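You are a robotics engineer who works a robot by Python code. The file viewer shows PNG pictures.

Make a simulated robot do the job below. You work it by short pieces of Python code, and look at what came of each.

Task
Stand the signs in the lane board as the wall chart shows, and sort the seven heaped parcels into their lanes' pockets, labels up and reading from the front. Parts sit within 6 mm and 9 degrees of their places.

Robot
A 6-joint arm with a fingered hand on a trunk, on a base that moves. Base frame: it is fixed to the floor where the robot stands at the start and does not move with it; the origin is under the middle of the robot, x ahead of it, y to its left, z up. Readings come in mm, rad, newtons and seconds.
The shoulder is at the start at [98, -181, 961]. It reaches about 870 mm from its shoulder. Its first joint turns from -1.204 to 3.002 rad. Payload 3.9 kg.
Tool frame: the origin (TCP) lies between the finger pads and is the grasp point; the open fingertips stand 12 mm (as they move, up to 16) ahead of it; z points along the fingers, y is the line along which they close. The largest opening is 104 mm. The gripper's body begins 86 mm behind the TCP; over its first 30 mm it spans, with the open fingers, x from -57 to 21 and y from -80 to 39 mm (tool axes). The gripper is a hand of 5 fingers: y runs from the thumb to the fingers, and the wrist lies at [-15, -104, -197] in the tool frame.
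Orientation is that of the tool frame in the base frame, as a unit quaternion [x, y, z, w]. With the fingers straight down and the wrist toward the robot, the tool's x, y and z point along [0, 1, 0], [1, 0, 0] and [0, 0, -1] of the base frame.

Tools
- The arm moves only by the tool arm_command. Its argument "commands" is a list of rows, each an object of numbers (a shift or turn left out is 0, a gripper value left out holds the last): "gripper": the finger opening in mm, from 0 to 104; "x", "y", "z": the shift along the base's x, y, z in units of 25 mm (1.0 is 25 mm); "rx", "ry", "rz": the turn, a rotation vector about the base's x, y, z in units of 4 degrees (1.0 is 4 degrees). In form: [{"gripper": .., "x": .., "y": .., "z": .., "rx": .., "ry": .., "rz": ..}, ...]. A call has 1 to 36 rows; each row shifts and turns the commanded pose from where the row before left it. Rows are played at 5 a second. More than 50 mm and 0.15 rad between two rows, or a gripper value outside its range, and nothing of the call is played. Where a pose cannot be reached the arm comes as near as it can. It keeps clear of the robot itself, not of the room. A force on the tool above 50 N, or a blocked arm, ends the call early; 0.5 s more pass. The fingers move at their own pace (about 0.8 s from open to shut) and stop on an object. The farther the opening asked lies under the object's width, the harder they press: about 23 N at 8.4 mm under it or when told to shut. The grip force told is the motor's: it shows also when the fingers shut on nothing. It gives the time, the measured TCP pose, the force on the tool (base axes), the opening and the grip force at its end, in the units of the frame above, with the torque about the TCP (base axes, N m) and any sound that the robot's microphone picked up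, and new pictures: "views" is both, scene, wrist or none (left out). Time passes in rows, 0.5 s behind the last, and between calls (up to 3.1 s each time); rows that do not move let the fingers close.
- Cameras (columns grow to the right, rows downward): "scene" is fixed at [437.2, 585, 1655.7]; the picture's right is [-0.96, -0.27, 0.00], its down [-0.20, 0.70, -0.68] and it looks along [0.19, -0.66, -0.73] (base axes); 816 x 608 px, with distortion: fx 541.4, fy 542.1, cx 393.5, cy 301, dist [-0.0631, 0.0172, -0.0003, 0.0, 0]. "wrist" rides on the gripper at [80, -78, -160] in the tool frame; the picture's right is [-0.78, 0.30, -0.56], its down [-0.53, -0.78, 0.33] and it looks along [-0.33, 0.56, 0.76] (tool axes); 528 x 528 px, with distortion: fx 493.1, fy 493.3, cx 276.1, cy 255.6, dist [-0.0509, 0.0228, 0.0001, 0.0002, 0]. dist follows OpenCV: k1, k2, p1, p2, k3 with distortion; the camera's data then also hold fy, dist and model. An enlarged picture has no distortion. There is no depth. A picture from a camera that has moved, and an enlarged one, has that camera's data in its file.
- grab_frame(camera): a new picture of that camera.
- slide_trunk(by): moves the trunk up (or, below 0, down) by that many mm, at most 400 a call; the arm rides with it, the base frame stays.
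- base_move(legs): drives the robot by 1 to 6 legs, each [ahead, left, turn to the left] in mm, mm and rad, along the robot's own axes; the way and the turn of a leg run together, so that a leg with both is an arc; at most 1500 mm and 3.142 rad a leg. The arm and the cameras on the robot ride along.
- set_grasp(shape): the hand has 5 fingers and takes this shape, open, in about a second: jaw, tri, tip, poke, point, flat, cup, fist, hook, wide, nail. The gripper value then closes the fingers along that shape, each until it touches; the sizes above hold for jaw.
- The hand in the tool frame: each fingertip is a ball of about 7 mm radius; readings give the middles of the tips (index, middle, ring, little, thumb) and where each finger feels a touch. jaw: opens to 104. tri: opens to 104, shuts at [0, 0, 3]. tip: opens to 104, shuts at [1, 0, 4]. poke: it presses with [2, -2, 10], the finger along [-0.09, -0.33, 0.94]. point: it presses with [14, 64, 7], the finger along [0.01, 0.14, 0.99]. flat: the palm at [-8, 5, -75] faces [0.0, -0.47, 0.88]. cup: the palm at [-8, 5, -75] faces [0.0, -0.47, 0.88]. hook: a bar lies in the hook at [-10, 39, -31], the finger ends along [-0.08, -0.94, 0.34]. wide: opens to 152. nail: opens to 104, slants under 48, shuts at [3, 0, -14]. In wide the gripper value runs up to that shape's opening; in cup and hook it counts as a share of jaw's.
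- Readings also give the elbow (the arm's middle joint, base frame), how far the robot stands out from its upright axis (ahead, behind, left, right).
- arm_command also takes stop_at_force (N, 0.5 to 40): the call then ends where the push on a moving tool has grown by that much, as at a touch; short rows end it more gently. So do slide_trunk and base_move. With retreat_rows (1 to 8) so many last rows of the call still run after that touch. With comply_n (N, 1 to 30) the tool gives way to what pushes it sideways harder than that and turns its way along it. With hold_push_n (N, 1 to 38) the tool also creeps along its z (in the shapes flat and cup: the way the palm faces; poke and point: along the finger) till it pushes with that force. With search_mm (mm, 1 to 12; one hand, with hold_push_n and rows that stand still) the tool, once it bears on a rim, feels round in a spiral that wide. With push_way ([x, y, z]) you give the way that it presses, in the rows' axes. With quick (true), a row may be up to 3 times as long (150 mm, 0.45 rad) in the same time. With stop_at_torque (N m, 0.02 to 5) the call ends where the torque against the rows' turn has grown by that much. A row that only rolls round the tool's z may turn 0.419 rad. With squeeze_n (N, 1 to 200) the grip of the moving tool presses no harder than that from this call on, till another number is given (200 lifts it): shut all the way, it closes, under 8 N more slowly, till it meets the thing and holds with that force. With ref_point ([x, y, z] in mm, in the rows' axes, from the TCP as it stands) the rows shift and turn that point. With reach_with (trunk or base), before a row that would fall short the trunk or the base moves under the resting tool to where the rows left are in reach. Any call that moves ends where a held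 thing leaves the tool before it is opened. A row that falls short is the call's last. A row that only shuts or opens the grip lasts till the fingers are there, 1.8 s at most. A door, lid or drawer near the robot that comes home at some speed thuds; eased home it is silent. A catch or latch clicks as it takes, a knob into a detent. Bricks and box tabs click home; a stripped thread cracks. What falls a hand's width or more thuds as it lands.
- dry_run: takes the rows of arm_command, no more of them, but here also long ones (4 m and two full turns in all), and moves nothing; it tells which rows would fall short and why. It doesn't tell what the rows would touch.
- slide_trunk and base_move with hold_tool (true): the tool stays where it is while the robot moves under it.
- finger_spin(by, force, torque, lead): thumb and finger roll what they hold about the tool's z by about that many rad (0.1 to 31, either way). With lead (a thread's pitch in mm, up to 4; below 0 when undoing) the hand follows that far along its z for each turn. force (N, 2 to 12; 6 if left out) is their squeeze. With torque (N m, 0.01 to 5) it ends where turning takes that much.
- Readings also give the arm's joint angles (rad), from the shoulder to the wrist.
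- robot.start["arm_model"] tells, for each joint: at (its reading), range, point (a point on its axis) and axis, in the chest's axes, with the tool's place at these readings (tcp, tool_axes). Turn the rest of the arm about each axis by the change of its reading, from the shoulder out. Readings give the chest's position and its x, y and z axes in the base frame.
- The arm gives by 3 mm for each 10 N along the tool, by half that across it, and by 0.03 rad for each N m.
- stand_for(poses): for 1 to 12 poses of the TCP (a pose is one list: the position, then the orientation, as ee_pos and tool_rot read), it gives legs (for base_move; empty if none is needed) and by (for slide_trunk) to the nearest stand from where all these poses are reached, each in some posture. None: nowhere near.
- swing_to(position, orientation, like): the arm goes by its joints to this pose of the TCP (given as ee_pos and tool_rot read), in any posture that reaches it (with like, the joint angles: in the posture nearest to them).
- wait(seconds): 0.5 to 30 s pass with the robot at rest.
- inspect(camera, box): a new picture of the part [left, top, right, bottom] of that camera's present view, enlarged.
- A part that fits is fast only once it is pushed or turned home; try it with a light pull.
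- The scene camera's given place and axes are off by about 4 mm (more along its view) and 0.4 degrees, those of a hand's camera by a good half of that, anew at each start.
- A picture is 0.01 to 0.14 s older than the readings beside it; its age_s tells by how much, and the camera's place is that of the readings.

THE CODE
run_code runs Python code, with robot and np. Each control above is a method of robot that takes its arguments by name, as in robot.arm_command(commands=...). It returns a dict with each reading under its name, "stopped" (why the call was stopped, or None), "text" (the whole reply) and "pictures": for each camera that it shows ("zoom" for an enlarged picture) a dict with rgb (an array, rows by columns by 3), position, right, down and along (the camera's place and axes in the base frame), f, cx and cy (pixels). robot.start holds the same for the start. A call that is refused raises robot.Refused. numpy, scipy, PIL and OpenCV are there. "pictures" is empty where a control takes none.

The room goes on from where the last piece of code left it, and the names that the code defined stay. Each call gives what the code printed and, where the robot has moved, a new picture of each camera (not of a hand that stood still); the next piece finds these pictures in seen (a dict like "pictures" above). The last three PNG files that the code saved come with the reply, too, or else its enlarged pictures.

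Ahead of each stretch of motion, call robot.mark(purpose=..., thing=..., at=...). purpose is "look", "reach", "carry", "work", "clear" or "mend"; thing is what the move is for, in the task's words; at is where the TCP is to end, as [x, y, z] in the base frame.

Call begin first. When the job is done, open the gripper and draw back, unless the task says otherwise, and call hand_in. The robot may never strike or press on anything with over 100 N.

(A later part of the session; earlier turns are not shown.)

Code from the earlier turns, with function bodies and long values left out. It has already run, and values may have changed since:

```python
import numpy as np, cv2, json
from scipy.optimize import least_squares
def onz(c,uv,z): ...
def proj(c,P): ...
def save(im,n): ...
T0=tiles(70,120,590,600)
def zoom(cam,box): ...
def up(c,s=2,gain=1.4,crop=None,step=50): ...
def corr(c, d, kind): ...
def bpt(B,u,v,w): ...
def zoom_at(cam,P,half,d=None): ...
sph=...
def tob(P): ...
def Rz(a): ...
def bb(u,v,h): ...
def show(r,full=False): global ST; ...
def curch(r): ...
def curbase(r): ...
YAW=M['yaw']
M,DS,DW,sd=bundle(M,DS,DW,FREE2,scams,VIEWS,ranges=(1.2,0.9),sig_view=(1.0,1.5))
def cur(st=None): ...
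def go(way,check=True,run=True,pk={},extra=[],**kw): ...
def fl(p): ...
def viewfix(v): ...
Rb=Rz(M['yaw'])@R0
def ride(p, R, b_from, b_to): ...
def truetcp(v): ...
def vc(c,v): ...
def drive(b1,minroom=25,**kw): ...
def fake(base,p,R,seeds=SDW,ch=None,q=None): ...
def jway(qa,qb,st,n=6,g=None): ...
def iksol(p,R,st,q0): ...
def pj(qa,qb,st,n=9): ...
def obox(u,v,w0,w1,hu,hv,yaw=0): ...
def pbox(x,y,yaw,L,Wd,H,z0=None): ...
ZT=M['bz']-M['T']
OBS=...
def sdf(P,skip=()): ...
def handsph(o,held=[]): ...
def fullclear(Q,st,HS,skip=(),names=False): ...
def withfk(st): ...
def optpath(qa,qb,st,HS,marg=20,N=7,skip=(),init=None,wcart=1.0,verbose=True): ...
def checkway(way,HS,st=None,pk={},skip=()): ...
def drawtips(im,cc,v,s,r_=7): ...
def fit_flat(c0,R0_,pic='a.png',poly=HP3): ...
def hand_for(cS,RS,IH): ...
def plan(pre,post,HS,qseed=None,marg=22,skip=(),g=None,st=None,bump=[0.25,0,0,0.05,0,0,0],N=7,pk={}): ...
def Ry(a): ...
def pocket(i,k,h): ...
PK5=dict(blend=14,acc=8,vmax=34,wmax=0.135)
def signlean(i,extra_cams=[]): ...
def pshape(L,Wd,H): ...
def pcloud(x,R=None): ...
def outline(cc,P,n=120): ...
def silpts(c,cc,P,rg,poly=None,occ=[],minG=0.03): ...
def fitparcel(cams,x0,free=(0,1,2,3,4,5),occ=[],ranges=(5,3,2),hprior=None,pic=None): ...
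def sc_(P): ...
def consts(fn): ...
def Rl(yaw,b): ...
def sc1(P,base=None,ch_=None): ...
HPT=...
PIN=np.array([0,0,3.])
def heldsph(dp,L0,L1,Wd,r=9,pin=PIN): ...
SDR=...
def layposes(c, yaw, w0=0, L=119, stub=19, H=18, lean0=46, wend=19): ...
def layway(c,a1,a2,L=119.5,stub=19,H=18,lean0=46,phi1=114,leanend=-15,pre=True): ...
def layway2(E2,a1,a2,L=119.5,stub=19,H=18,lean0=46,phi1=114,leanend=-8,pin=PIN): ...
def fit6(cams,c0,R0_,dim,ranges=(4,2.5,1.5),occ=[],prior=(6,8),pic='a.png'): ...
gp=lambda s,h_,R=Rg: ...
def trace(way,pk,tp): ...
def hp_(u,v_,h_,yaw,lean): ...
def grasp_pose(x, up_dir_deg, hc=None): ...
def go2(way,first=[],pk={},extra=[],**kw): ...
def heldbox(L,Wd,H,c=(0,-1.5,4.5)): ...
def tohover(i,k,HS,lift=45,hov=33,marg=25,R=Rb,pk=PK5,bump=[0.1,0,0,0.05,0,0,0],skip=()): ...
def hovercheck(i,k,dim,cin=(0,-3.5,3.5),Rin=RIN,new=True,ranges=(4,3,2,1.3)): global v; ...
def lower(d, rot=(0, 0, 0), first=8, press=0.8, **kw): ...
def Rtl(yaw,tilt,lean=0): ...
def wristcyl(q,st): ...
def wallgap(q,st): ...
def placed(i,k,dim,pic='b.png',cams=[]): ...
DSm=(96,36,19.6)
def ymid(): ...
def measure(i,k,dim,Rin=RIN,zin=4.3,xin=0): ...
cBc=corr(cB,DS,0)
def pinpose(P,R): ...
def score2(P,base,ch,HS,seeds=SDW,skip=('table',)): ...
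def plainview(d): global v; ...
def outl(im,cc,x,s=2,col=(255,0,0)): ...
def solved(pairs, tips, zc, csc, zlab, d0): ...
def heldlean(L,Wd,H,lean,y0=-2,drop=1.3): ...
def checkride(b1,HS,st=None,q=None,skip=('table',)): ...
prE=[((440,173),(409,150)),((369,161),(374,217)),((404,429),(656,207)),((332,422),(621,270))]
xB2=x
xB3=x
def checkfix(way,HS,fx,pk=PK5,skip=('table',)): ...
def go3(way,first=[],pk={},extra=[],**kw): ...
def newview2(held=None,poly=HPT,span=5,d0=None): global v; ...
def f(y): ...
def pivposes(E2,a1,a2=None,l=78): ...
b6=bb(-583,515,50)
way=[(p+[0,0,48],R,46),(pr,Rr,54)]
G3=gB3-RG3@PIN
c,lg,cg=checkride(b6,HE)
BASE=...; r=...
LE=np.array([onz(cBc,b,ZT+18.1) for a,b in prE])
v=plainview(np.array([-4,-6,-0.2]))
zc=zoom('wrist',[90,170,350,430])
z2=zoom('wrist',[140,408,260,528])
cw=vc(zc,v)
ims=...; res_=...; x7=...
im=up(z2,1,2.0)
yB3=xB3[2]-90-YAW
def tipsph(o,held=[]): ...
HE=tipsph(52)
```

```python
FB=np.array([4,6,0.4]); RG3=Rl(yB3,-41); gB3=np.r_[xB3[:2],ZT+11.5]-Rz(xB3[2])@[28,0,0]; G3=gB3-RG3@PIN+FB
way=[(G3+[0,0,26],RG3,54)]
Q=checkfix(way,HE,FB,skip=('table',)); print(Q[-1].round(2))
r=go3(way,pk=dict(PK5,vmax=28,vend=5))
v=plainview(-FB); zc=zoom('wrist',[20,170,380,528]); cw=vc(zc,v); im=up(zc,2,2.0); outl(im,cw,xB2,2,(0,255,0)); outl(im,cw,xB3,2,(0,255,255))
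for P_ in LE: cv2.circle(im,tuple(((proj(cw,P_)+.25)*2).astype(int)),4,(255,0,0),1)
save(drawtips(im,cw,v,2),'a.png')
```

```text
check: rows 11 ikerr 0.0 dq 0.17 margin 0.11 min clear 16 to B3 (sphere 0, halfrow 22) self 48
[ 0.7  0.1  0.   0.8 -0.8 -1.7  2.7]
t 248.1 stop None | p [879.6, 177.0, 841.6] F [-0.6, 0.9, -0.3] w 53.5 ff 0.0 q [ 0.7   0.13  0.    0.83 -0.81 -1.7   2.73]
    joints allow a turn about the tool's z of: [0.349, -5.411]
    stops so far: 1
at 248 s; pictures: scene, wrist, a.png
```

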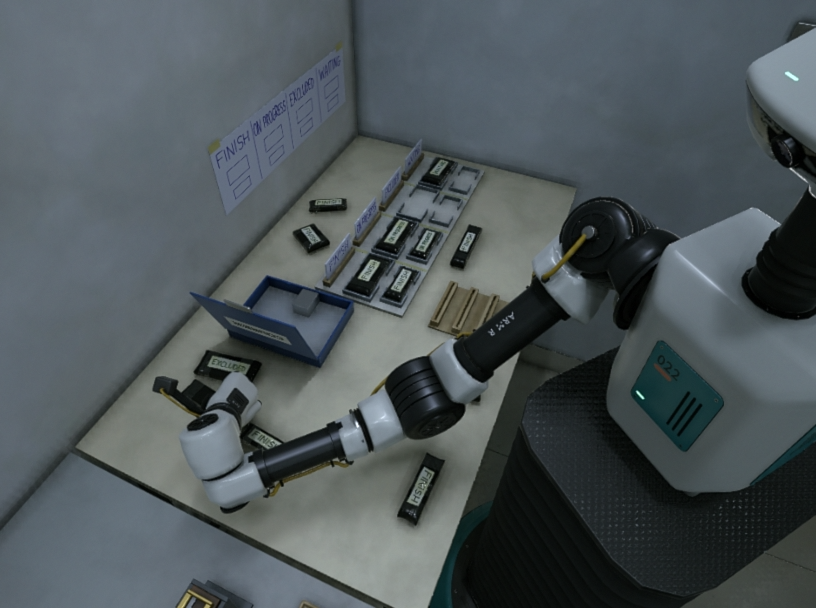

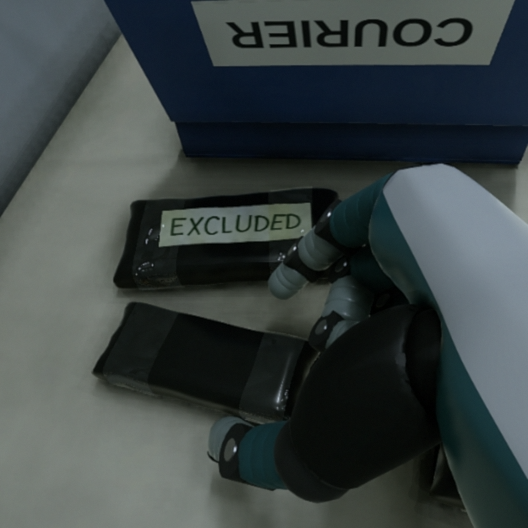

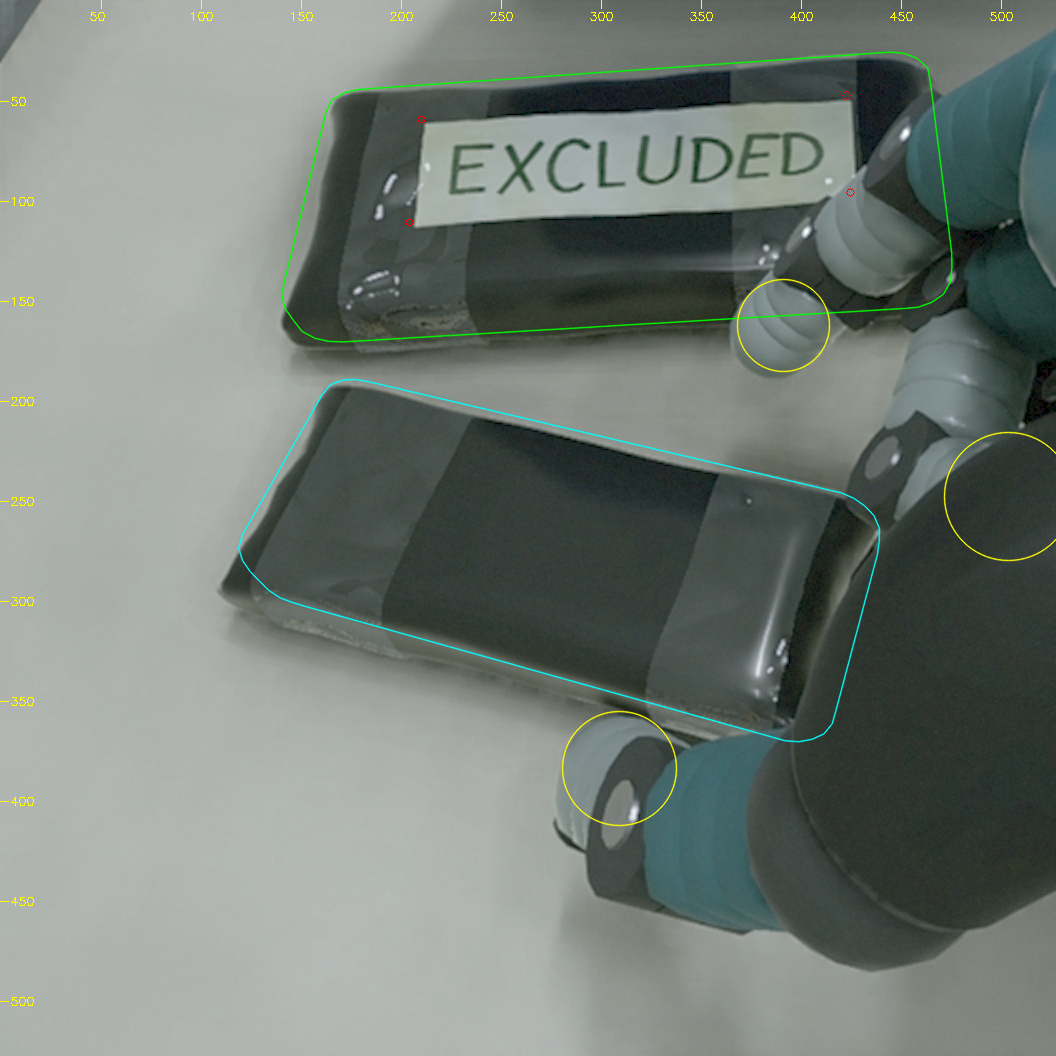

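```python
def soldpts(zc,pts,d0,mm=0.35):
    def f(y):
        v['d'][:3]=y; cw=vc(zc,v); return np.r_[np.concatenate([(proj(cw,P_)-a)*mm/0.35 for P_,a in pts]),(y-d0)/2]
    s=least_squares(f,d0); f(s.x); print('d',s.x.round(1),np.abs(s.fun).max().round(1)); return -s.x
FB=soldpts(zc,[(LE[0],(212,61)),(LE[1],(206,113)),(LE[2],(425,50))],-FB)
G3=gB3+Rz(xB3[2])@[0,1.8,0]-RG3@PIN+FB; print(G3)
r=go3([(G3,RG3,54)],pk=dict(acc=5,vmax=8,vend=3),stop_at_force=3,extra=[{}])
if not r['stopped']:
    r=show(robot.arm_command(commands=[dict(gripper=0),{}],squeeze_n=5.5)); print(r['fingertips'])
```

```text
d [-3.4 -6.7 -0. ] 0.6
[879.7 178.7 816.8]
t 249.5 stop None | p [880.0, 178.2, 817.6] F [0.2, -0.2, 0.1] w 53.5 ff 0.2 q [ 0.72  0.12  0.    0.73 -0.81 -1.64  2.79]
    joints allow a turn about the tool's z of: [0.175, -5.585]
    stops so far: 1
t 251.1 stop None | p [880.2, 177.9, 817.5] F [-0.1, -0.4, 0.2] w 31.6 ff 5.9 q [ 0.72  0.12  0.    0.74 -0.8  -1.64  2.79]
    mean force: [0.11, 0.15, 0.11]
    touch: [[-0.4, 17.4, 4.0], -, -, -, [0.0, -20.0, 3.5]]
    joints allow a turn about the tool's z of: [0.175, -5.585]
    stops so far: 1
[[0.3, 22.1, 3.5], [-9.0, -3.9, -51.8], [-25.3, -7.5, -60.6], [-34.5, -8.0, -64.9], [0.0, -25.9, 2.9]]
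at 251 s; pictures: scene, wrist
```

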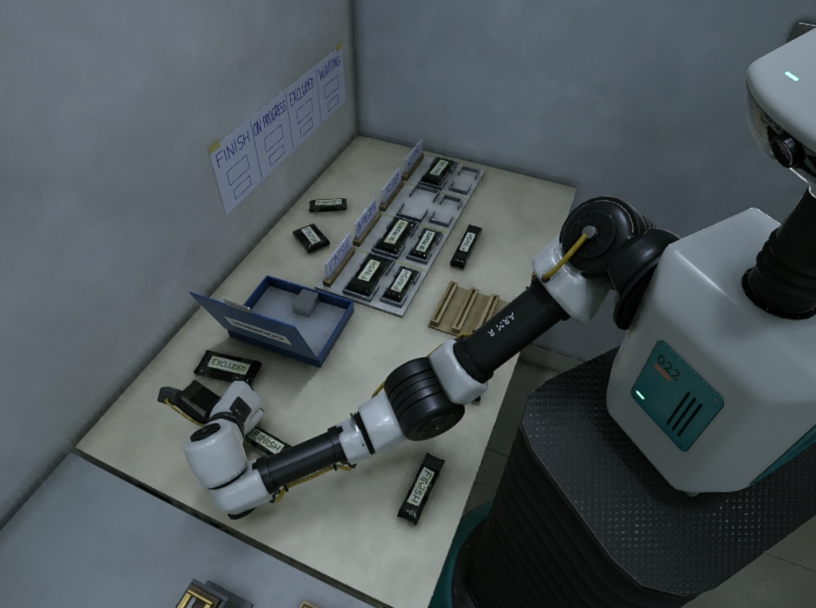

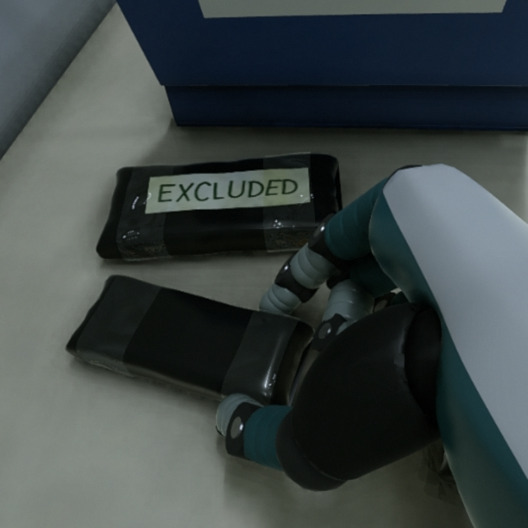

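```python
OBS.pop('B3',None); dp3=np.array([np.cos(np.radians(41)),0,np.sin(np.radians(41))])
H3=tipsph(36,heldsph(dp3,-21,78,37,r=10,pin=PIN+[0,-1.5,1])); CH2=curch(ST); b7=bb(-608,335,8)
a1=-45; E2s=bpt(M,-262,-150,-7.9); xh=Ry(a1)[:,0]
P0=pinpose(E2s+xh*5+[0,0,88],Rl(a1,65))
print(score2([P0],b7,CH2,H3))
for u_,v_,w_ in((-120,600,90),(-130,560,90),(-110,520,90)):
  for yw,ln in((-40,-20),(-20,-20),(0,-20),(-20,0),(0,0),(20,0),(0,20)):
    P_=pinpose(bpt(M,u_,v_,w_),Rl(yw,ln)); s,q,dd=score2([P_],curbase(ST),CH2,H3); print((u_,v_,w_,yw,ln),s.round(),q[0].round(1),dd[0].round())
```

```text
(array([29.8]), array([[ 0.1,  0.4,  0. ,  1.7, -0.8, -1.9,  0.3]]), array([[80. , 84.7, 29.8]]))
(-120, 600, 90, -40, -20) [-100.] [ 0.  -0.2  0.   2.2 -0.8 -1.7  1.3] [-110.   49.   46.]
(-120, 600, 90, -20, -20) [-46.] [-0.1 -0.   0.   2.4 -0.5 -1.7  1.1] [-56.  31.  28.]
(-120, 600, 90, 0, -20) [9.] [-0.2  0.4  0.   2.5 -0.1 -1.6  1.2] [62. 25.  9.]
(-120, 600, 90, -20, 0) [-72.] [ 0.1 -0.1  0.   2.2 -0.7 -1.9  0.8] [-82.  22.  20.]
(-120, 600, 90, 0, 0) [-46.] [ 0.1 -0.   0.   2.3 -0.5 -1.8  0.6] [-56.  14.  35.]
(-120, 600, 90, 20, 0) [6.] [-0.   0.2  0.   2.4 -0.1 -1.8  0.5] [13.  6. 22.]
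(-120, 600, 90, 0, 20) [-88.] [ 0.2 -0.2  0.   2.1 -0.9 -1.8  0.4] [-98.  32.  36.]
(-130, 560, 90, -40, -20) [-71.] [-0.1 -0.1  0.   2.4 -0.7 -1.8  1.3] [-81.  47.  32.]
(-130, 560, 90, -20, -20) [6.] [-0.2  0.2  0.   2.5 -0.4 -1.7  1.3] [-3. 33.  6.]
(-130, 560, 90, 0, -20) [-40.] [-0.7  1.   0.   2.5  0.  -1.3  1.9] [135.  78.   0.]
(-130, 560, 90, -20, 0) [-44.] [ 0.  -0.   0.   2.3 -0.7 -2.   0.9] [-54.  16.  10.]
(-130, 560, 90, 0, 0) [-0.] [-0.1  0.1  0.   2.4 -0.4 -1.9  0.7] [-10.  12.  19.]
(-130, 560, 90, 20, 0) [-24.] [-0.3  0.5  0.   2.5  0.  -1.7  0.8] [100.  40.   0.]
(-130, 560, 90, 0, 20) [-77.] [ 0.1 -0.1  0.   2.2 -0.8 -1.9  0.3] [-87.  26.  28.]
(-110, 520, 90, -40, -20) [18.] [-0.2  0.2  0.   2.4 -0.5 -1.9  1.6] [23. 22. 18.]
(-110, 520, 90, -20, -20) [-36.] [-0.6  0.9  0.   2.5 -0.  -1.6  2. ] [133.  58.   0.]
(-110, 520, 90, 0, -20) [-68.] [-0.5  0.7  0.   2.5 -0.  -1.5  1.5] [133.  52.   0.]
(-110, 520, 90, -20, 0) [-26.] [-0.1  0.3  0.   2.4 -0.4 -2.   1.1] [41. 11.  0.]
(-110, 520, 90, 0, 0) [3.] [-0.3  0.6  0.   2.5 -0.  -1.8  1.2] [128.  53.   3.]
(-110, 520, 90, 20, 0) [-50.] [-0.7  1.4  0.   2.5  0.2 -1.3  1.7] [154.  54.   0.]
(-110, 520, 90, 0, 20) [-1.] [ 0.   0.1  0.   2.3 -0.6 -2.   0.5] [-11.   5.  10.]
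at 251 s; pictures: none, as the robot has not moved
```

```python
p,R=cur(); UP,RU=pinpose(bpt(M,45,622,230)+FB,Rl(-22,-24))
way=[(p+[0,0,42],R,None),(UP,RU,None)]
Q=checkfix(way,H3,FB,skip=('table','s7')); print(Q[::5].round(2)); checkfix(way,H3,FB,skip=[k for k in OBS if k!='s7']); checkride(b7,H3,q=Q[-1])
pe,Re=ride(UP,RU,curbase(ST),b7); print(tob(pe)); stf=fake(b7,pe,Re,ch=CH2,q=Q[-1])
way2=plan([],[(P0[0]+[0,0,25],Rl(a1,60),None),(P0[0],P0[1],None)],H3,marg=25,st=stf,pk=PK5,bump=[0,0,0,0,0,0,0]); Q2=checkway(way2,H3,st=stf,pk=PK5,skip=('table',)); print(Q2[::5].round(2))
```

```text
check: rows 15 ikerr 0.0 dq 0.19 margin 0.07 min clear 18 to B2 (sphere 34, halfrow 0) self 47
[[ 0.7  0.1  0.   0.7 -0.8 -1.6  2.8]
 [ 0.7  0.1  0.   0.9 -0.8 -1.7  2.7]
 [ 0.6  0.1  0.   1.3 -0.8 -1.7  2.3]
 [ 0.5  0.2  0.   1.6 -0.7 -1.7  1.9]
 [ 0.5  0.3  0.   1.9 -0.5 -1.8  1.6]
 [ 0.5  0.4  0.   2.  -0.1 -1.9  1.4]
 [ 0.5  0.5  0.   2.1  0.  -1.9  1.4]]
check: rows 15 ikerr 0.0 dq 0.19 margin 0.07 min clear 3 to s7 (sphere 13, halfrow 0) self 47
ride: clear 27 to lid (sphere 33) at 0.25 leg 42 column 47
[-67.5 -11.3 232.8]
opt cost 6.4 min clear mid 41 self 97 len 278 [[-72.0, -30.0, 214.0], [-96.0, -59.0, 185.0], [-129.0, -87.0, 159.0], [-167.0, -114.0, 134.0], [-213.0, -136.0, 114.0]]
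check: rows 17 ikerr 0.0 dq 0.10 margin 0.07 min clear 12 to table (sphere 32, halfrow 34) self 78
check: rows 17 ikerr 0.0 dq 0.10 margin 0.07 min clear 32 to s3 (sphere 19, halfrow 34) self 78
[[ 0.5  0.5  0.   2.1  0.  -1.9  1.4]
 [ 0.4  0.5  0.   2.1 -0.1 -1.9  1.2]
 [ 0.3  0.5  0.   2.1 -0.2 -1.7  1. ]
 [ 0.2  0.5  0.   2.  -0.4 -1.7  0.8]
 [ 0.1  0.5  0.   2.  -0.5 -1.7  0.6]
 [ 0.1  0.5  0.   1.9 -0.7 -1.8  0.4]
 [ 0.1  0.5  0.   1.8 -0.7 -1.9  0.2]]
at 251 s; pictures: none, as the robot has not moved
```

```python
robot.mark(purpose='carry',thing='face-down small parcel',at=fl(P0[0]))
r=go3(way,pk=PK5)
c,lg,cg=checkride(b7,H3)
if r and not r['stopped'] and c>20 and r['width']>28:
    r=drive(b7,minroom=-100); BASE+=1; print(tob(cur()[0]))
    if not r['stopped']:
        FX=np.array([3.5,1,-2.]); 
        way2=plan([],[(P0[0]+FX+[0,0,25],Rl(a1,60),None),(P0[0]+FX+[0,0,3],P0[1],None)],H3,marg=25,pk=PK5,bump=[0,0,0,0,0,0,0]); r=go(way2,pk=PK5); print(r['fingertips'])
        c1=zoom_at('scene',cur()[0]-[0,0,35],50); save(up(c1,1,1.8),'a.png')
```

```text
t 255.1 stop None | p [813.8, 184.2, 1043.2] F [-0.4, -0.7, -0.8] w 31.7 ff 5.7 q [ 0.48  0.52  0.    2.07  0.01 -1.94  1.33]
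    touch: [[0.2, 17.4, 3.6], -, -, -, [-0.4, -22.2, 2.4]]
    joints allow a turn about the tool's z of: [0.0, -0.524]
    stops so far: 1
ride: clear 24 to lid (sphere 32) at 0.25 leg 42 column 47
drive: room 71 column 47
t 257.9 stop None | p [609.2, -432.0, 1043.0] F [-0.1, -0.5, -0.5] w 31.1 ff 4.9 q [ 0.47  0.52  0.    2.08  0.02 -1.93  1.34]
    touch: [[-0.5, 17.5, 3.7], -, -, -, [-1.7, -20.9, 2.6]]
    stops so far: 1
base at [-609.7  331.9] 7.8
[-65.1 -12.  232.1]
opt cost 5.6 min clear mid 39 self 93 len 276 [[-71.0, -31.0, 213.0], [-96.0, -59.0, 184.0], [-128.0, -87.0, 158.0], [-165.0, -113.0, 133.0], [-211.0, -135.0, 113.0]]
check: rows 17 ikerr 0.0 dq 0.10 margin 0.08 min clear 13 to table (sphere 34, halfrow 34) self 75
sim: n 17 err 0.0 margin 0.10 self 76 room 32 dq 0.09 q [ 0.08  0.4   0.    1.66 -0.84 -1.86  0.25]
t 261.7 stop None | p [404.3, -532.2, 893.4] F [0.4, 0.4, 0.1] w 30.2 ff 5.6 q [ 0.07  0.4   0.    1.67 -0.85 -1.87  0.24]
    touch: [[-0.1, 16.8, 5.0], -, -, -, [-0.3, -21.0, 2.9]]
    joints allow a turn about the tool's z of: [0.873, -0.524]
    stops so far: 1
[[0.4, 22.2, 4.3], [-7.9, -3.4, -58.3], [-25.2, -5.1, -64.1], [-36.5, -6.1, -69.7], [1.4, -28.3, 3.2]]
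at 262 s; pictures: scene, wrist, a.png
```

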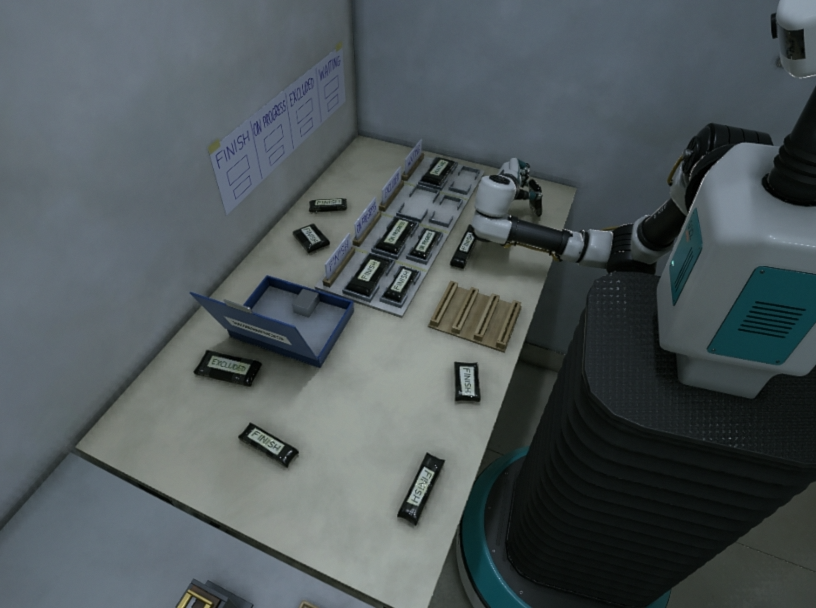

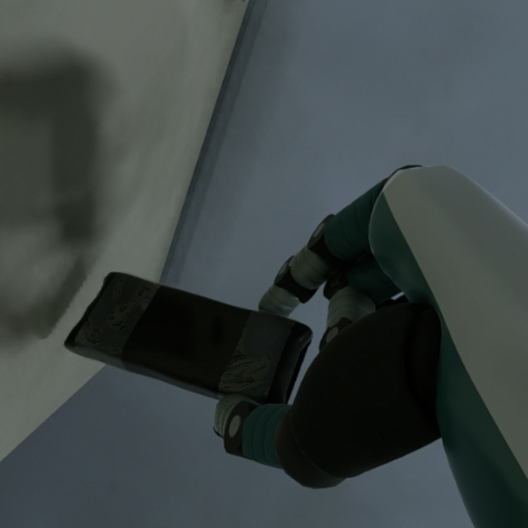

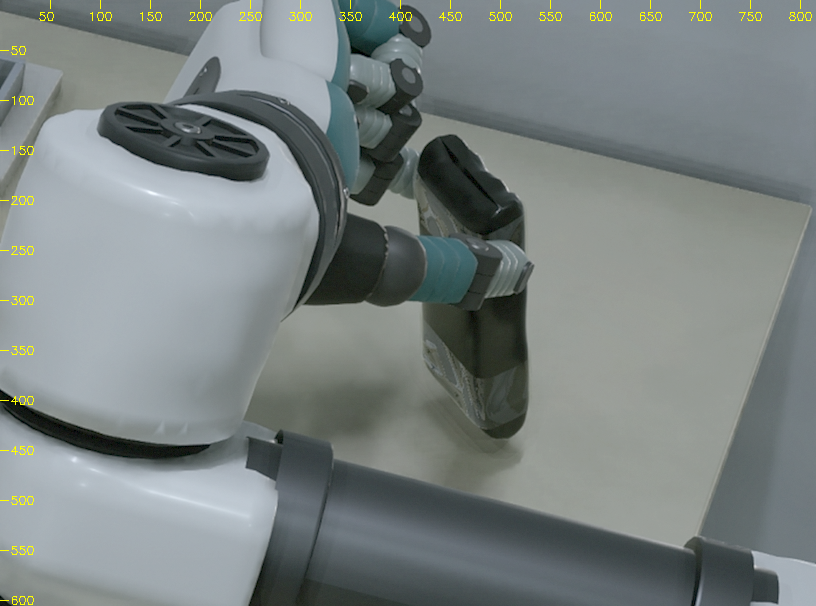

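```python
p,R=cur(); pin0=p+R@PIN; base_=np.r_[pin0[:2],ZT]; yh=Ry(a1)[:,1]; print(tob(pin0))
def gq(s_,h_,ln,y_=0,yw=a1): R_=Rl(yw,ln); return (base_+xh*s_+yh*y_+[0,0,h_]-R_@PIN,R_,None)
way=[gq(5,80,65),gq(58,65.5,63),gq(76,49,50,3),gq(86,30,28,9)]
Q=checkway(way,tipsph(36),pk=PK5,skip=('table',)); print(Q[-1].round(2))
robot.mark(purpose='work',thing='face-down small parcel (turn label up)',at=fl(way[-1][0]))
r=go(way,pk=dict(blend=7,acc=7,vmax=15,wmax=0.11)); print(r['fingertips'])
c1=zoom_at('scene',cur()[0]-[0,0,15]-xh*25,50); save(up(c1,1,1.8),'a.png')
```

```text
[-255.3 -142.6   81.3]
check: rows 10 ikerr 0.0 dq 0.12 margin 0.14 min clear 18 to s3 (sphere 19, halfrow 6) self 32
[ 0.1  0.4  0.   1.8 -0.4 -1.8  0.7]
sim: n 11 err 0.0 margin 0.16 self 33 room 17 dq 0.12 q [ 0.09  0.41  0.    1.79 -0.38 -1.74  0.67]
t 264.4 stop None | p [477.4, -488.8, 835.0] F [0.3, -0.3, 0.6] w 28.5 ff 5.4 q [ 0.08  0.41  0.    1.81 -0.38 -1.75  0.67]
    touch: [[-0.3, 16.7, 3.9], -, -, -, [-0.1, -20.1, 2.6]]
    joints allow a turn about the tool's z of: [0.873, -2.094]
    stops so far: 1
[[1.6, 18.4, 3.7], [-7.9, -3.4, -58.3], [-25.2, -5.1, -64.1], [-36.5, -6.1, -69.7], [-0.1, -22.9, 3.7]]
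at 264 s; pictures: scene, wrist, a.png
```

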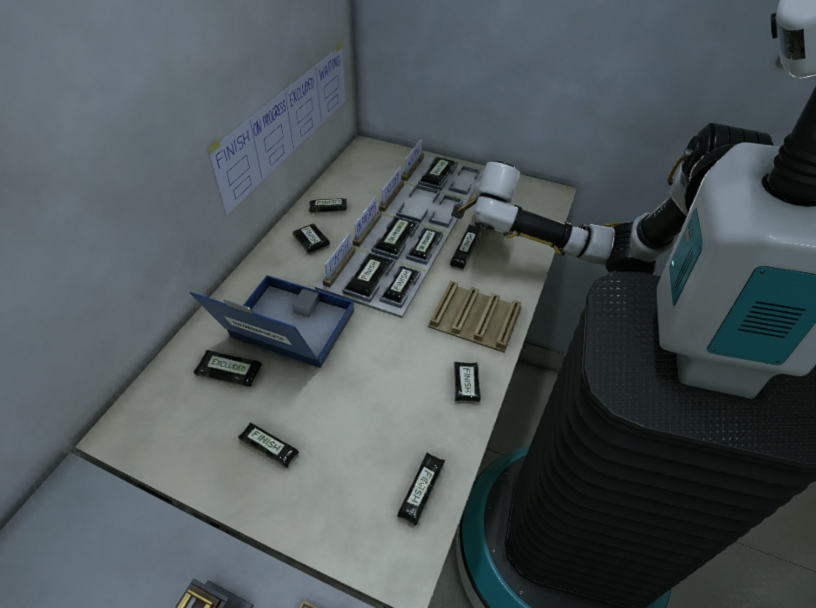

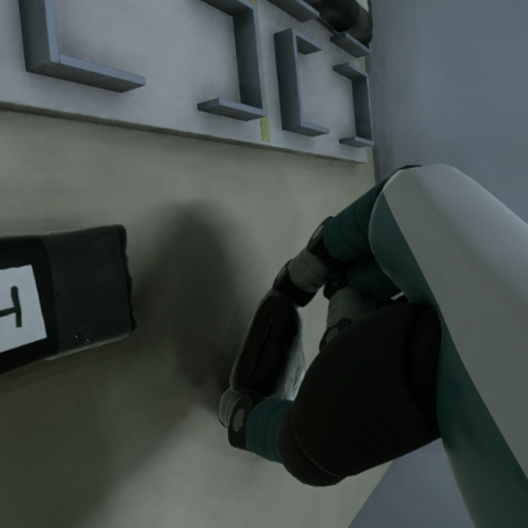

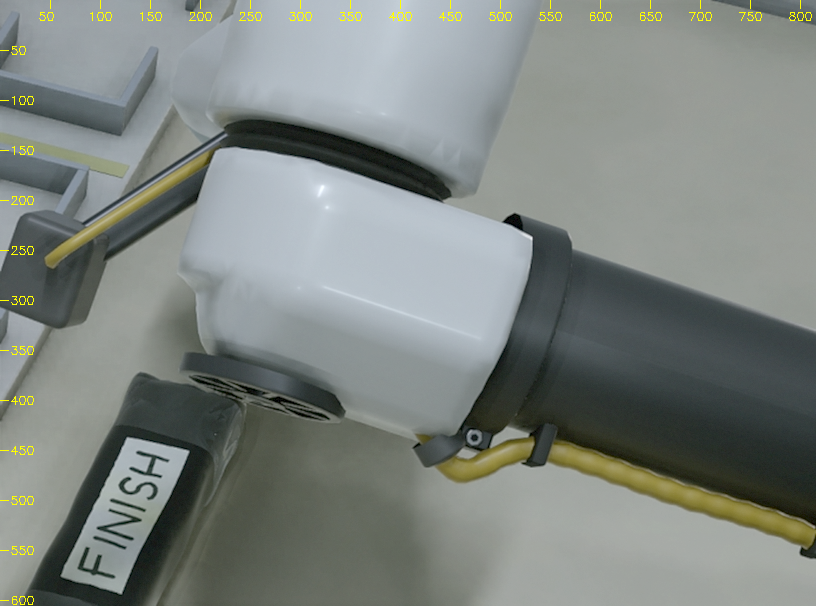

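```python
z1=zoom('wrist',[215,280,345,410]); z2=zoom('wrist',[250,320,338,408]); save(np.hstack([up(z1,1,2.2),up(z2,1,1.6)]),'a.png'); save(up(z2,2,1.5),'b.png')
```

```text
at 264 s; pictures: a.png, b.png
```

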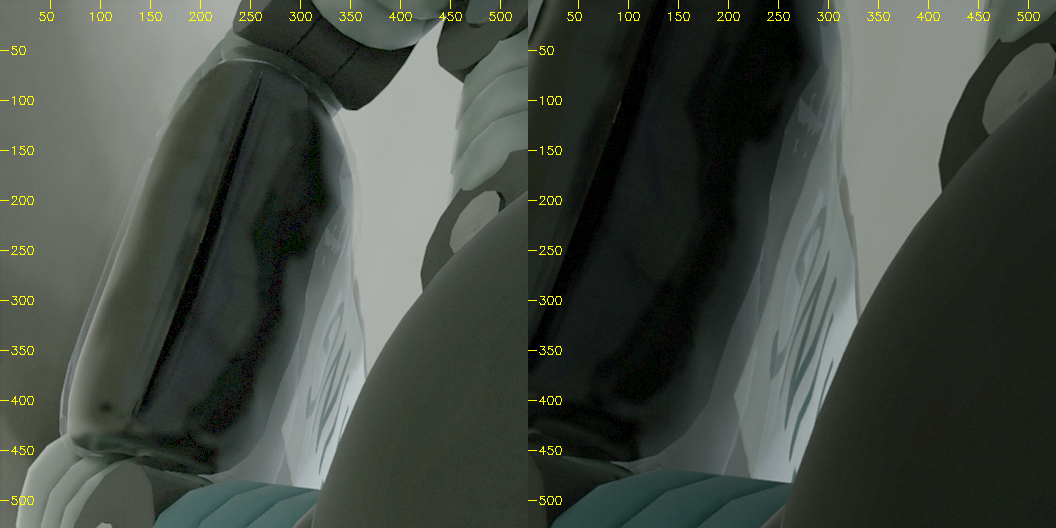

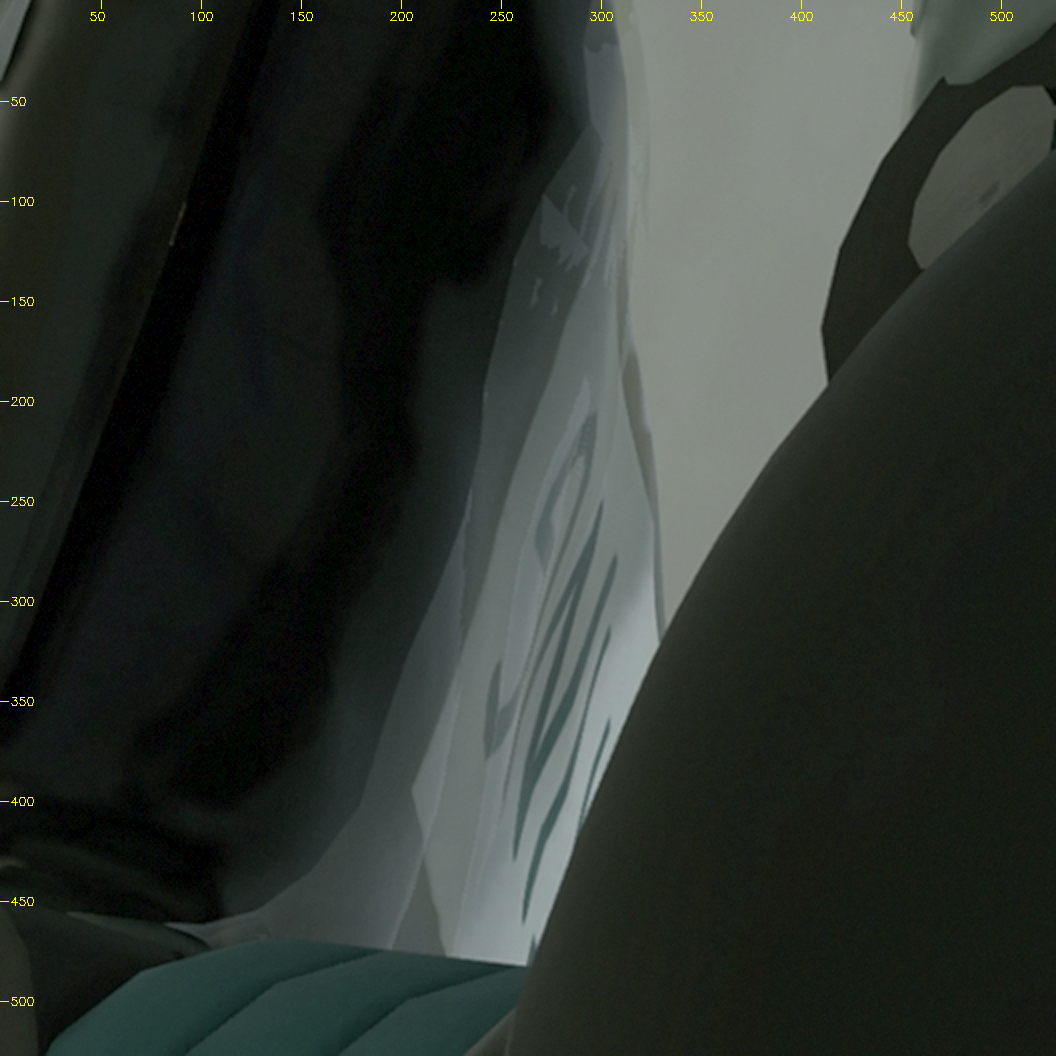

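```python
p,R=cur(); pin1=p+R@PIN; E2n=np.r_[(pin1-xh*73)[:2],ZT]; print(tob(pin1),tob(E2n))
for a2 in(-60,-70,-80,-90):
    x2=Ry(a2)[:,0]; c_=E2n+x2*48+[0,0,11]
    s,q,dd=score2([pinpose(E2n+x2*77+[0,0,11],Rl(a2,6)),pinpose(E2n+x2*77+[0,0,55],Rl(a2,6)),pinpose(c_,Ry(a2+180)),pinpose(c_+[0,0,45],Ry(a2+180))],curbase(ST),curch(ST),HE,SDR); print(a2,s.round(),q[0].round(1),q[3].round(1),wallgap(q[2:],ST).min(0).round())
```

```text
[-188.3  -88.2   21.5] [-239.9 -139.8   -7.9]
-60 [ 74.  51. -30. -39.] [-0.   0.6  0.   1.8 -0.  -1.6  1.2] [ 0.4  1.   0.   1.3  1.5 -2.  -2. ] [ 97. 160. 173.]
-70 [58. 34. 14. 11.] [ 0.1  0.6  0.   1.7 -0.1 -1.7  1.3] [ 0.3  1.   0.   1.3  1.6 -2.  -1.9] [ 79. 141. 163.]
-80 [44. 21. 39. 38.] [ 0.1  0.6  0.   1.6 -0.1 -1.8  1.4] [ 0.3  1.1  0.   1.3  1.7 -1.8 -1.7] [ 64. 125. 151.]
-90 [31.  9. 56. 56.] [ 0.2  0.6  0.   1.5 -0.1 -1.9  1.5] [ 0.2  1.2  0.   1.3  1.8 -1.7 -1.6] [ 51. 111. 140.]
at 264 s; pictures: none, as the robot has not moved
```

```python
def gq2(yw,l_,h_,ln): R_=Rl(yw,ln); return (E2n+Ry(yw)[:,0]*l_+[0,0,h_]-R_@PIN,R_,None)
way=[gq2(-62,76,19,16),gq2(-80,77,9.5,6)]
Q=checkway(way,tipsph(36),pk=PK5,skip=('table',))
robot.mark(purpose='work',thing='WAITING small parcel (turn label up)',at=fl(way[-1][0]))
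r=go(way,pk=dict(blend=7,acc=7,vmax=18,wmax=0.13,vend=4),extra=[{},{}]); print(r['fingertips'])
```

```text
check: rows 9 ikerr 0.0 dq 0.13 margin 0.21 min clear 28 to s3 (sphere 14, halfrow 8) self 78
sim: n 11 err 0.0 margin 0.22 self 82 room 53 dq 0.12 q [ 0.14  0.56  0.    1.64 -0.09 -1.78  1.41]
t 266.7 stop None | p [494.8, -531.3, 816.3] F [0.9, -0.2, -0.4] w 28.0 ff 5.7 q [ 0.14  0.57  0.    1.66 -0.09 -1.8   1.41]
    mean force: [-0.45, 0.39, 0.41]
    touch: [[-0.5, 17.3, 4.6], -, -, -, [0.4, -21.6, 3.5]]
    joints allow a turn about the tool's z of: [0.524, -1.047]
    stops so far: 1
[[1.6, 18.4, 3.7], [-7.9, -3.4, -58.3], [-25.2, -5.1, -64.1], [-36.5, -6.1, -69.7], [0.9, -22.5, 3.0]]
at 267 s; pictures: scene, wrist
```

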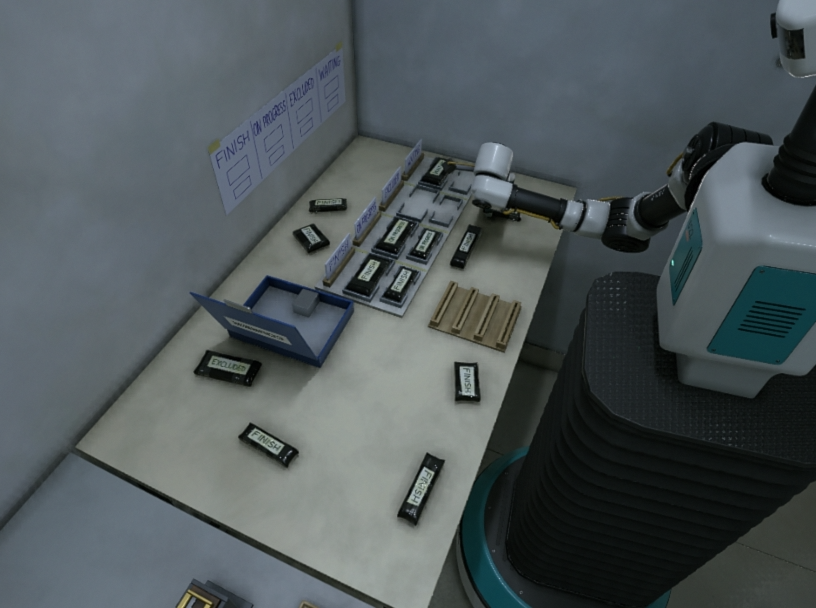

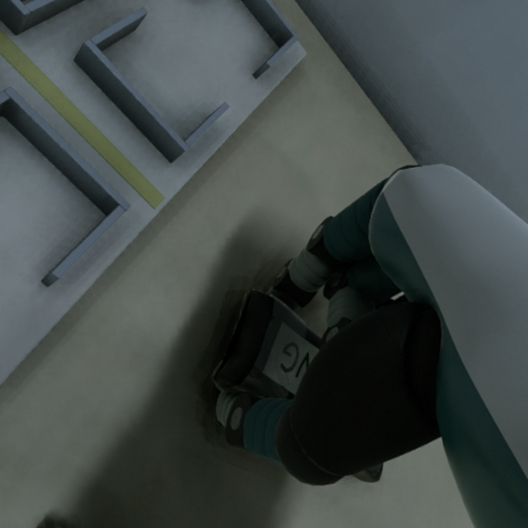

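```python
p,R=cur(); cW=p+R@PIN-Ry(-80)[:,0]*29; cW[2]=ZT+11; OBS['wS']=pbox(cW[0]-3,cW[1]-1,YAW+10,97,37,20)
HV=cW-Ry(100)@PIN+[0,0,42]
s,q,dd=score2([(HV,Ry(100))],curbase(ST),curch(ST),HE,SDR); print(q)
way=plan([(p+[0,0,36],R,54)],[(HV,Ry(100),54)],tipsph(54),qseed=q[0],marg=22,pk=PK5,bump=[0,0,0,0,0,0,0],g=54); Q=checkway(way,tipsph(54),pk=PK5,skip=('table','wS')); trace(way,PK5,PIN); print(Q[::6].round(2),wallgap(Q,ST).min(0))
```

```text
[[ 0.3  1.1  0.   1.3  1.7 -1.8 -1.7]]
opt cost 4.3 min clear mid 22 self 140 len 106 [[-166.0, -140.0, 44.0], [-180.0, -158.0, 55.0], [-187.0, -171.0, 66.0], [-192.0, -166.0, 64.0], [-194.0, -148.0, 55.0]]
check: rows 30 ikerr 0.0 dq 0.13 margin 0.12 min clear 2 to table (sphere 1, halfrow 0) self 125
check: rows 30 ikerr 0.0 dq 0.13 margin 0.12 min clear 37 to s3 (sphere 14, halfrow 0) self 125
[-164. -127.   13.] [-164. -127.   10.] 54.0
[-164. -127.   29.] [-164. -127.   26.] 54.0
[-164. -128.   41.] [-165. -128.   38.] 54.0
[-165. -130.   42.] [-165. -130.   39.] 54.0
[-165. -133.   42.] [-166. -133.   39.] 54.0
[-166. -137.   43.] [-167. -137.   40.] 54.0
[-167. -140.   44.] [-168. -140.   42.] 54.0
[-169. -143.   46.] [-170. -143.   43.] 54.0
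[-171. -146.   47.] [-173. -146.   44.] 54.0
[-173. -149.   49.] [-175. -150.   46.] 54.0
[-175. -153.   51.] [-177. -153.   48.] 54.0
[-177. -156.   53.] [-179. -157.   51.] 54.0
[-179. -159.   55.] [-181. -160.   53.] 54.0
[-181. -162.   57.] [-183. -163.   55.] 54.0
[-183. -164.   59.] [-184. -166.   57.] 54.0
[-184. -167.   62.] [-186. -168.   59.] 54.0
[-186. -169.   64.] [-187. -170.   62.] 54.0
[-187. -170.   66.] [-188. -172.   64.] 54.0
[-188. -171.   66.] [-189. -172.   64.] 54.0
[-189. -170.   67.] [-191. -172.   65.] 54.0
[-190. -169.   67.] [-191. -171.   64.] 54.0
[-192. -167.   65.] [-193. -168.   62.] 54.0
[-193. -163.   63.] [-193. -165.   61.] 54.0
[-193. -159.   60.] [-194. -160.   58.] 54.0
[-194. -154.   57.] [-195. -155.   54.] 54.0
[-194. -148.   54.] [-195. -149.   51.] 54.0
[-194. -142.   51.] [-194. -142.   48.] 54.0
[-194. -137.   49.] [-194. -137.   46.] 54.0
[-193. -134.   48.] [-193. -134.   45.] 54.0
[-193. -132.   48.] [-193. -132.   45.] 54.0
[[ 0.1  0.6  0.   1.7 -0.1 -1.8  1.4]
 [ 0.2  0.6  0.   1.7 -0.  -1.9  1.3]
 [ 0.2  0.7  0.   1.7  0.1 -1.9  0.9]
 [ 0.2  0.7  0.   1.6  0.2 -1.8  0.5]
 [ 0.2  0.8  0.   1.6  0.3 -1.8  0.1]
 [ 0.3  0.8  0.   1.6  0.5 -1.9 -0.2]
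 [ 0.2  0.9  0.   1.6  0.7 -1.9 -0.6]
 [ 0.2  1.   0.   1.6  1.  -1.9 -0.9]
 [ 0.2  1.   0.   1.5  1.2 -1.8 -1.2]
 [ 0.3  1.1  0.   1.4  1.6 -1.8 -1.6]
 [ 0.3  1.1  0.   1.3  1.7 -1.8 -1.7]] [ 64.2 125.5 149.2]
at 267 s; pictures: none, as the robot has not moved
```

```python
A_=p+[0,0,38]; way=[(A_,R,54),((A_+HV)/2,Rl(10,2),54),(HV,Ry(100),54)]
Q=checkway(way,tipsph(54),pk=dict(PK5,wmax=0.145),skip=('table','wS')); print(Q[::6].round(2),wallgap(Q,ST).min(0))
if np.abs(np.diff(Q,axis=0)).max()<0.14 and Q[:,1].max()<1.35:
    robot.mark(purpose='reach',thing='WAITING small parcel',at=fl(cW))
    r=go2(way,first=[dict(gripper=54)],pk=dict(PK5,wmax=0.145))
```

```text
check: rows 26 ikerr 182.8 dq 1.86 margin 0.14 min clear -11 to s3 (sphere 0, halfrow 21) self 125
[[ 0.1  0.6  0.   1.7 -0.1 -1.8  1.4]
 [ 0.1  0.7  0.   1.8  0.  -1.9  1.4]
 [-0.2  1.   0.   2.   0.3 -1.5  1.3]
 [-0.8  1.7  0.   2.   0.5 -0.8  1.7]
 [-0.4  1.3  0.   2.1  1.2 -0.8  0.4]
 [-0.3  1.2  0.   1.9  1.4 -0.8 -0.2]
 [-0.5  1.7  0.   1.6  2.4 -0.6 -1.2]
 [-0.1  1.4  0.   1.5  2.1 -1.2 -1.4]
 [ 0.2  1.1  0.   1.3  1.8 -1.7 -1.7]] [ 60.3 121.3 121.6]
at 267 s; pictures: none, as the robot has not moved
```

```python
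way=plan([(p+[0,0,36],R,54)],[(HV,Ry(100),54)],tipsph(54),qseed=q[0],marg=22,pk=dict(PK5,wmax=0.145),bump=[0,0,0,0,0,0,0],g=54)
robot.mark(purpose='reach',thing='WAITING small parcel',at=fl(cW))
r=go2(way,first=[dict(gripper=54)],pk=dict(PK5,wmax=0.145))
v=newview2(poly=HPT,d0=np.array([-3,-1,1.8])); print(viewfix(v))
cs=sc_(cW); zc=zoom_at('wrist',cW+viewfix(v),170); zcc=vc(zc,v); pt,Rt=truetcp(v)
hand=[pt+(np.array(t)+sph*10)@Rt.T for t in (ST['fingertips'][0],ST['fingertips'][4])]
x,res_,n,ims=fitparcel([cs,(zc,zcc,HPT)],[cW[0]-3,cW[1]-1,YAW+10,97,36,19.6,ZT],free=(0,1,2),ranges=(5,3,2,1.5),hprior=19.6,occ=hand,pic='a.png'); print(x,res_,n,x[2]-YAW); xWS=x
```

```text
opt cost 4.3 min clear mid 22 self 140 len 106 [[-166.0, -140.0, 44.0], [-180.0, -158.0, 55.0], [-187.0, -171.0, 66.0], [-192.0, -166.0, 64.0], [-194.0, -148.0, 55.0]]
check: rows 29 ikerr 0.0 dq 0.14 margin 0.12 min clear 2 to table (sphere 1, halfrow 0) self 125
sim: n 30 err 0.0 margin 0.13 self 124 room 54 dq 0.14 q [ 0.28  1.07  0.    1.29  1.67 -1.82 -1.75]
t 273.9 stop None | p [467.0, -532.9, 857.9] F [-0.9, 0.4, 0.0] w 54.3 ff 0.1 q [ 0.26  1.09  0.    1.31  1.69 -1.8  -1.73]
    joints allow a turn about the tool's z of: [0.524, -0.175]
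    stops so far: 1
coarse [-1.   3.5  0.5] 0.99 259 view [-3.3  2.2  2.1  0.8  2.2  2.1] 501 0.15
[ 3.3 -2.2 -2.1]
[ 460.1 -527.9    1.7   97.    36.    19.6  803. ] 0.44 193 10.043803748383612
at 274 s; pictures: scene, wrist, a.png
```

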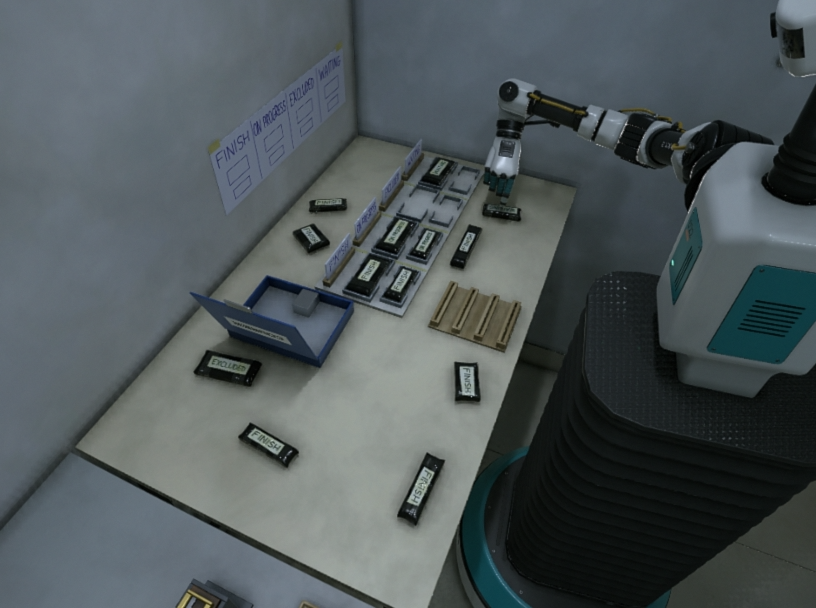

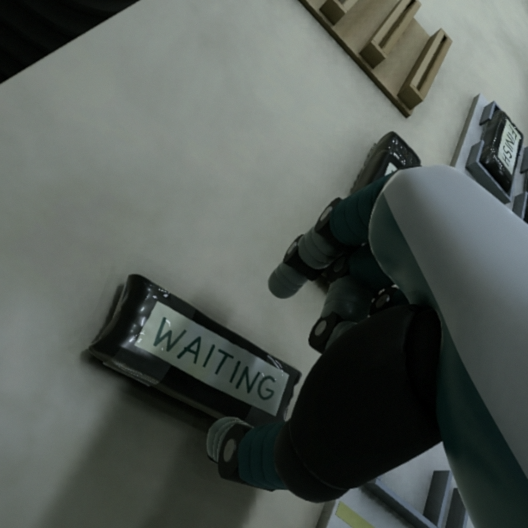

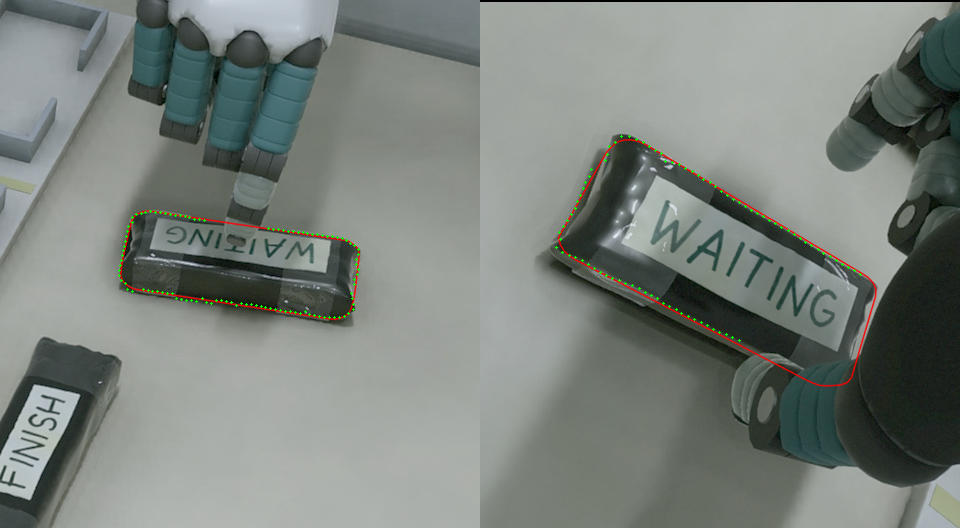

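```python
RG=Ry(xWS[2]+90-YAW); G=np.r_[xWS[:2],ZT+11]-RG@PIN+viewfix(v)+RG@[0,0.8,0]; FG=viewfix(v)
r=go2([(G,RG,54)],pk=dict(acc=7,vmax=20,vend=4),extra=[dict(gripper=0),{}],squeeze_n=6); print(r['fingertips'],G)
pg,Rg_=cur(); pg=pg-FG; cin=Rg_.T@(np.r_[xWS[:2],ZT+9.8]-pg); print(cin.round(1),ymid())
OBS.pop('wS',None); HSs=tipsph(36,heldbox(97,37,20,(0,-1.5,4.3))); p,R=cur(); T=pocket(3,'S',34)-Rb@PIN+np.array([4,-1,-2])+Rb@[0,2,0]
way=[(p+[0,0,48],R,None),(T+[0,0,20],Rb,None),(T,Rb,None)]
Q=checkway(way,HSs,pk=PK5,skip=('table',)); print(Q[::6].round(2),wallgap(Q,ST).min(0))
```

```text
sim: n 7 err 0.0 margin 0.20 self 229 room 52 dq 0.04 q [ 0.28  0.99  0.    1.22  1.57 -1.79 -1.82]
t 277.2 stop None | p [461.4, -529.0, 814.1] F [0.9, -0.3, -0.4] w 34.2 ff 5.4 q [ 0.24  1.01  0.    1.25  1.6  -1.77 -1.8 ]
    mean force: [-0.02, -0.22, -0.23]
    touch: [[0.0, 17.6, 3.5], -, -, -, [0.2, -19.5, 2.6]]
    joints allow a turn about the tool's z of: [0.873, -0.175]
    stops so far: 1
[[0.2, 22.9, 3.6], [-9.3, -3.9, -54.6], [-24.9, -7.0, -62.3], [-35.6, -7.8, -68.1], [0.2, -26.0, 3.6]] [ 463.4 -529.3  814.9]
[-2.  -1.1  3.4] -1.4500000000000006
check: rows 18 ikerr 0.0 dq 0.17 margin 0.24 min clear 8 to board (sphere 22, halfrow 36) self 233
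[[ 0.2  1.   0.   1.2  1.6 -1.8 -1.8]
 [ 0.2  1.1  0.   1.3  1.7 -1.8 -1.7]
 [ 0.2  1.2  0.   1.3  1.8 -1.5 -1.4]
 [ 0.1  1.2  0.   1.3  1.8 -1.3 -1.1]
 [ 0.1  1.2  0.   1.3  1.6 -1.  -0.7]
 [ 0.1  1.1  0.   1.4  1.2 -0.9 -0.2]
 [ 0.2  1.   0.   1.3  1.1 -0.9 -0.1]] [ 34.4  96.9 131.9]
at 277 s; pictures: scene, wrist
```

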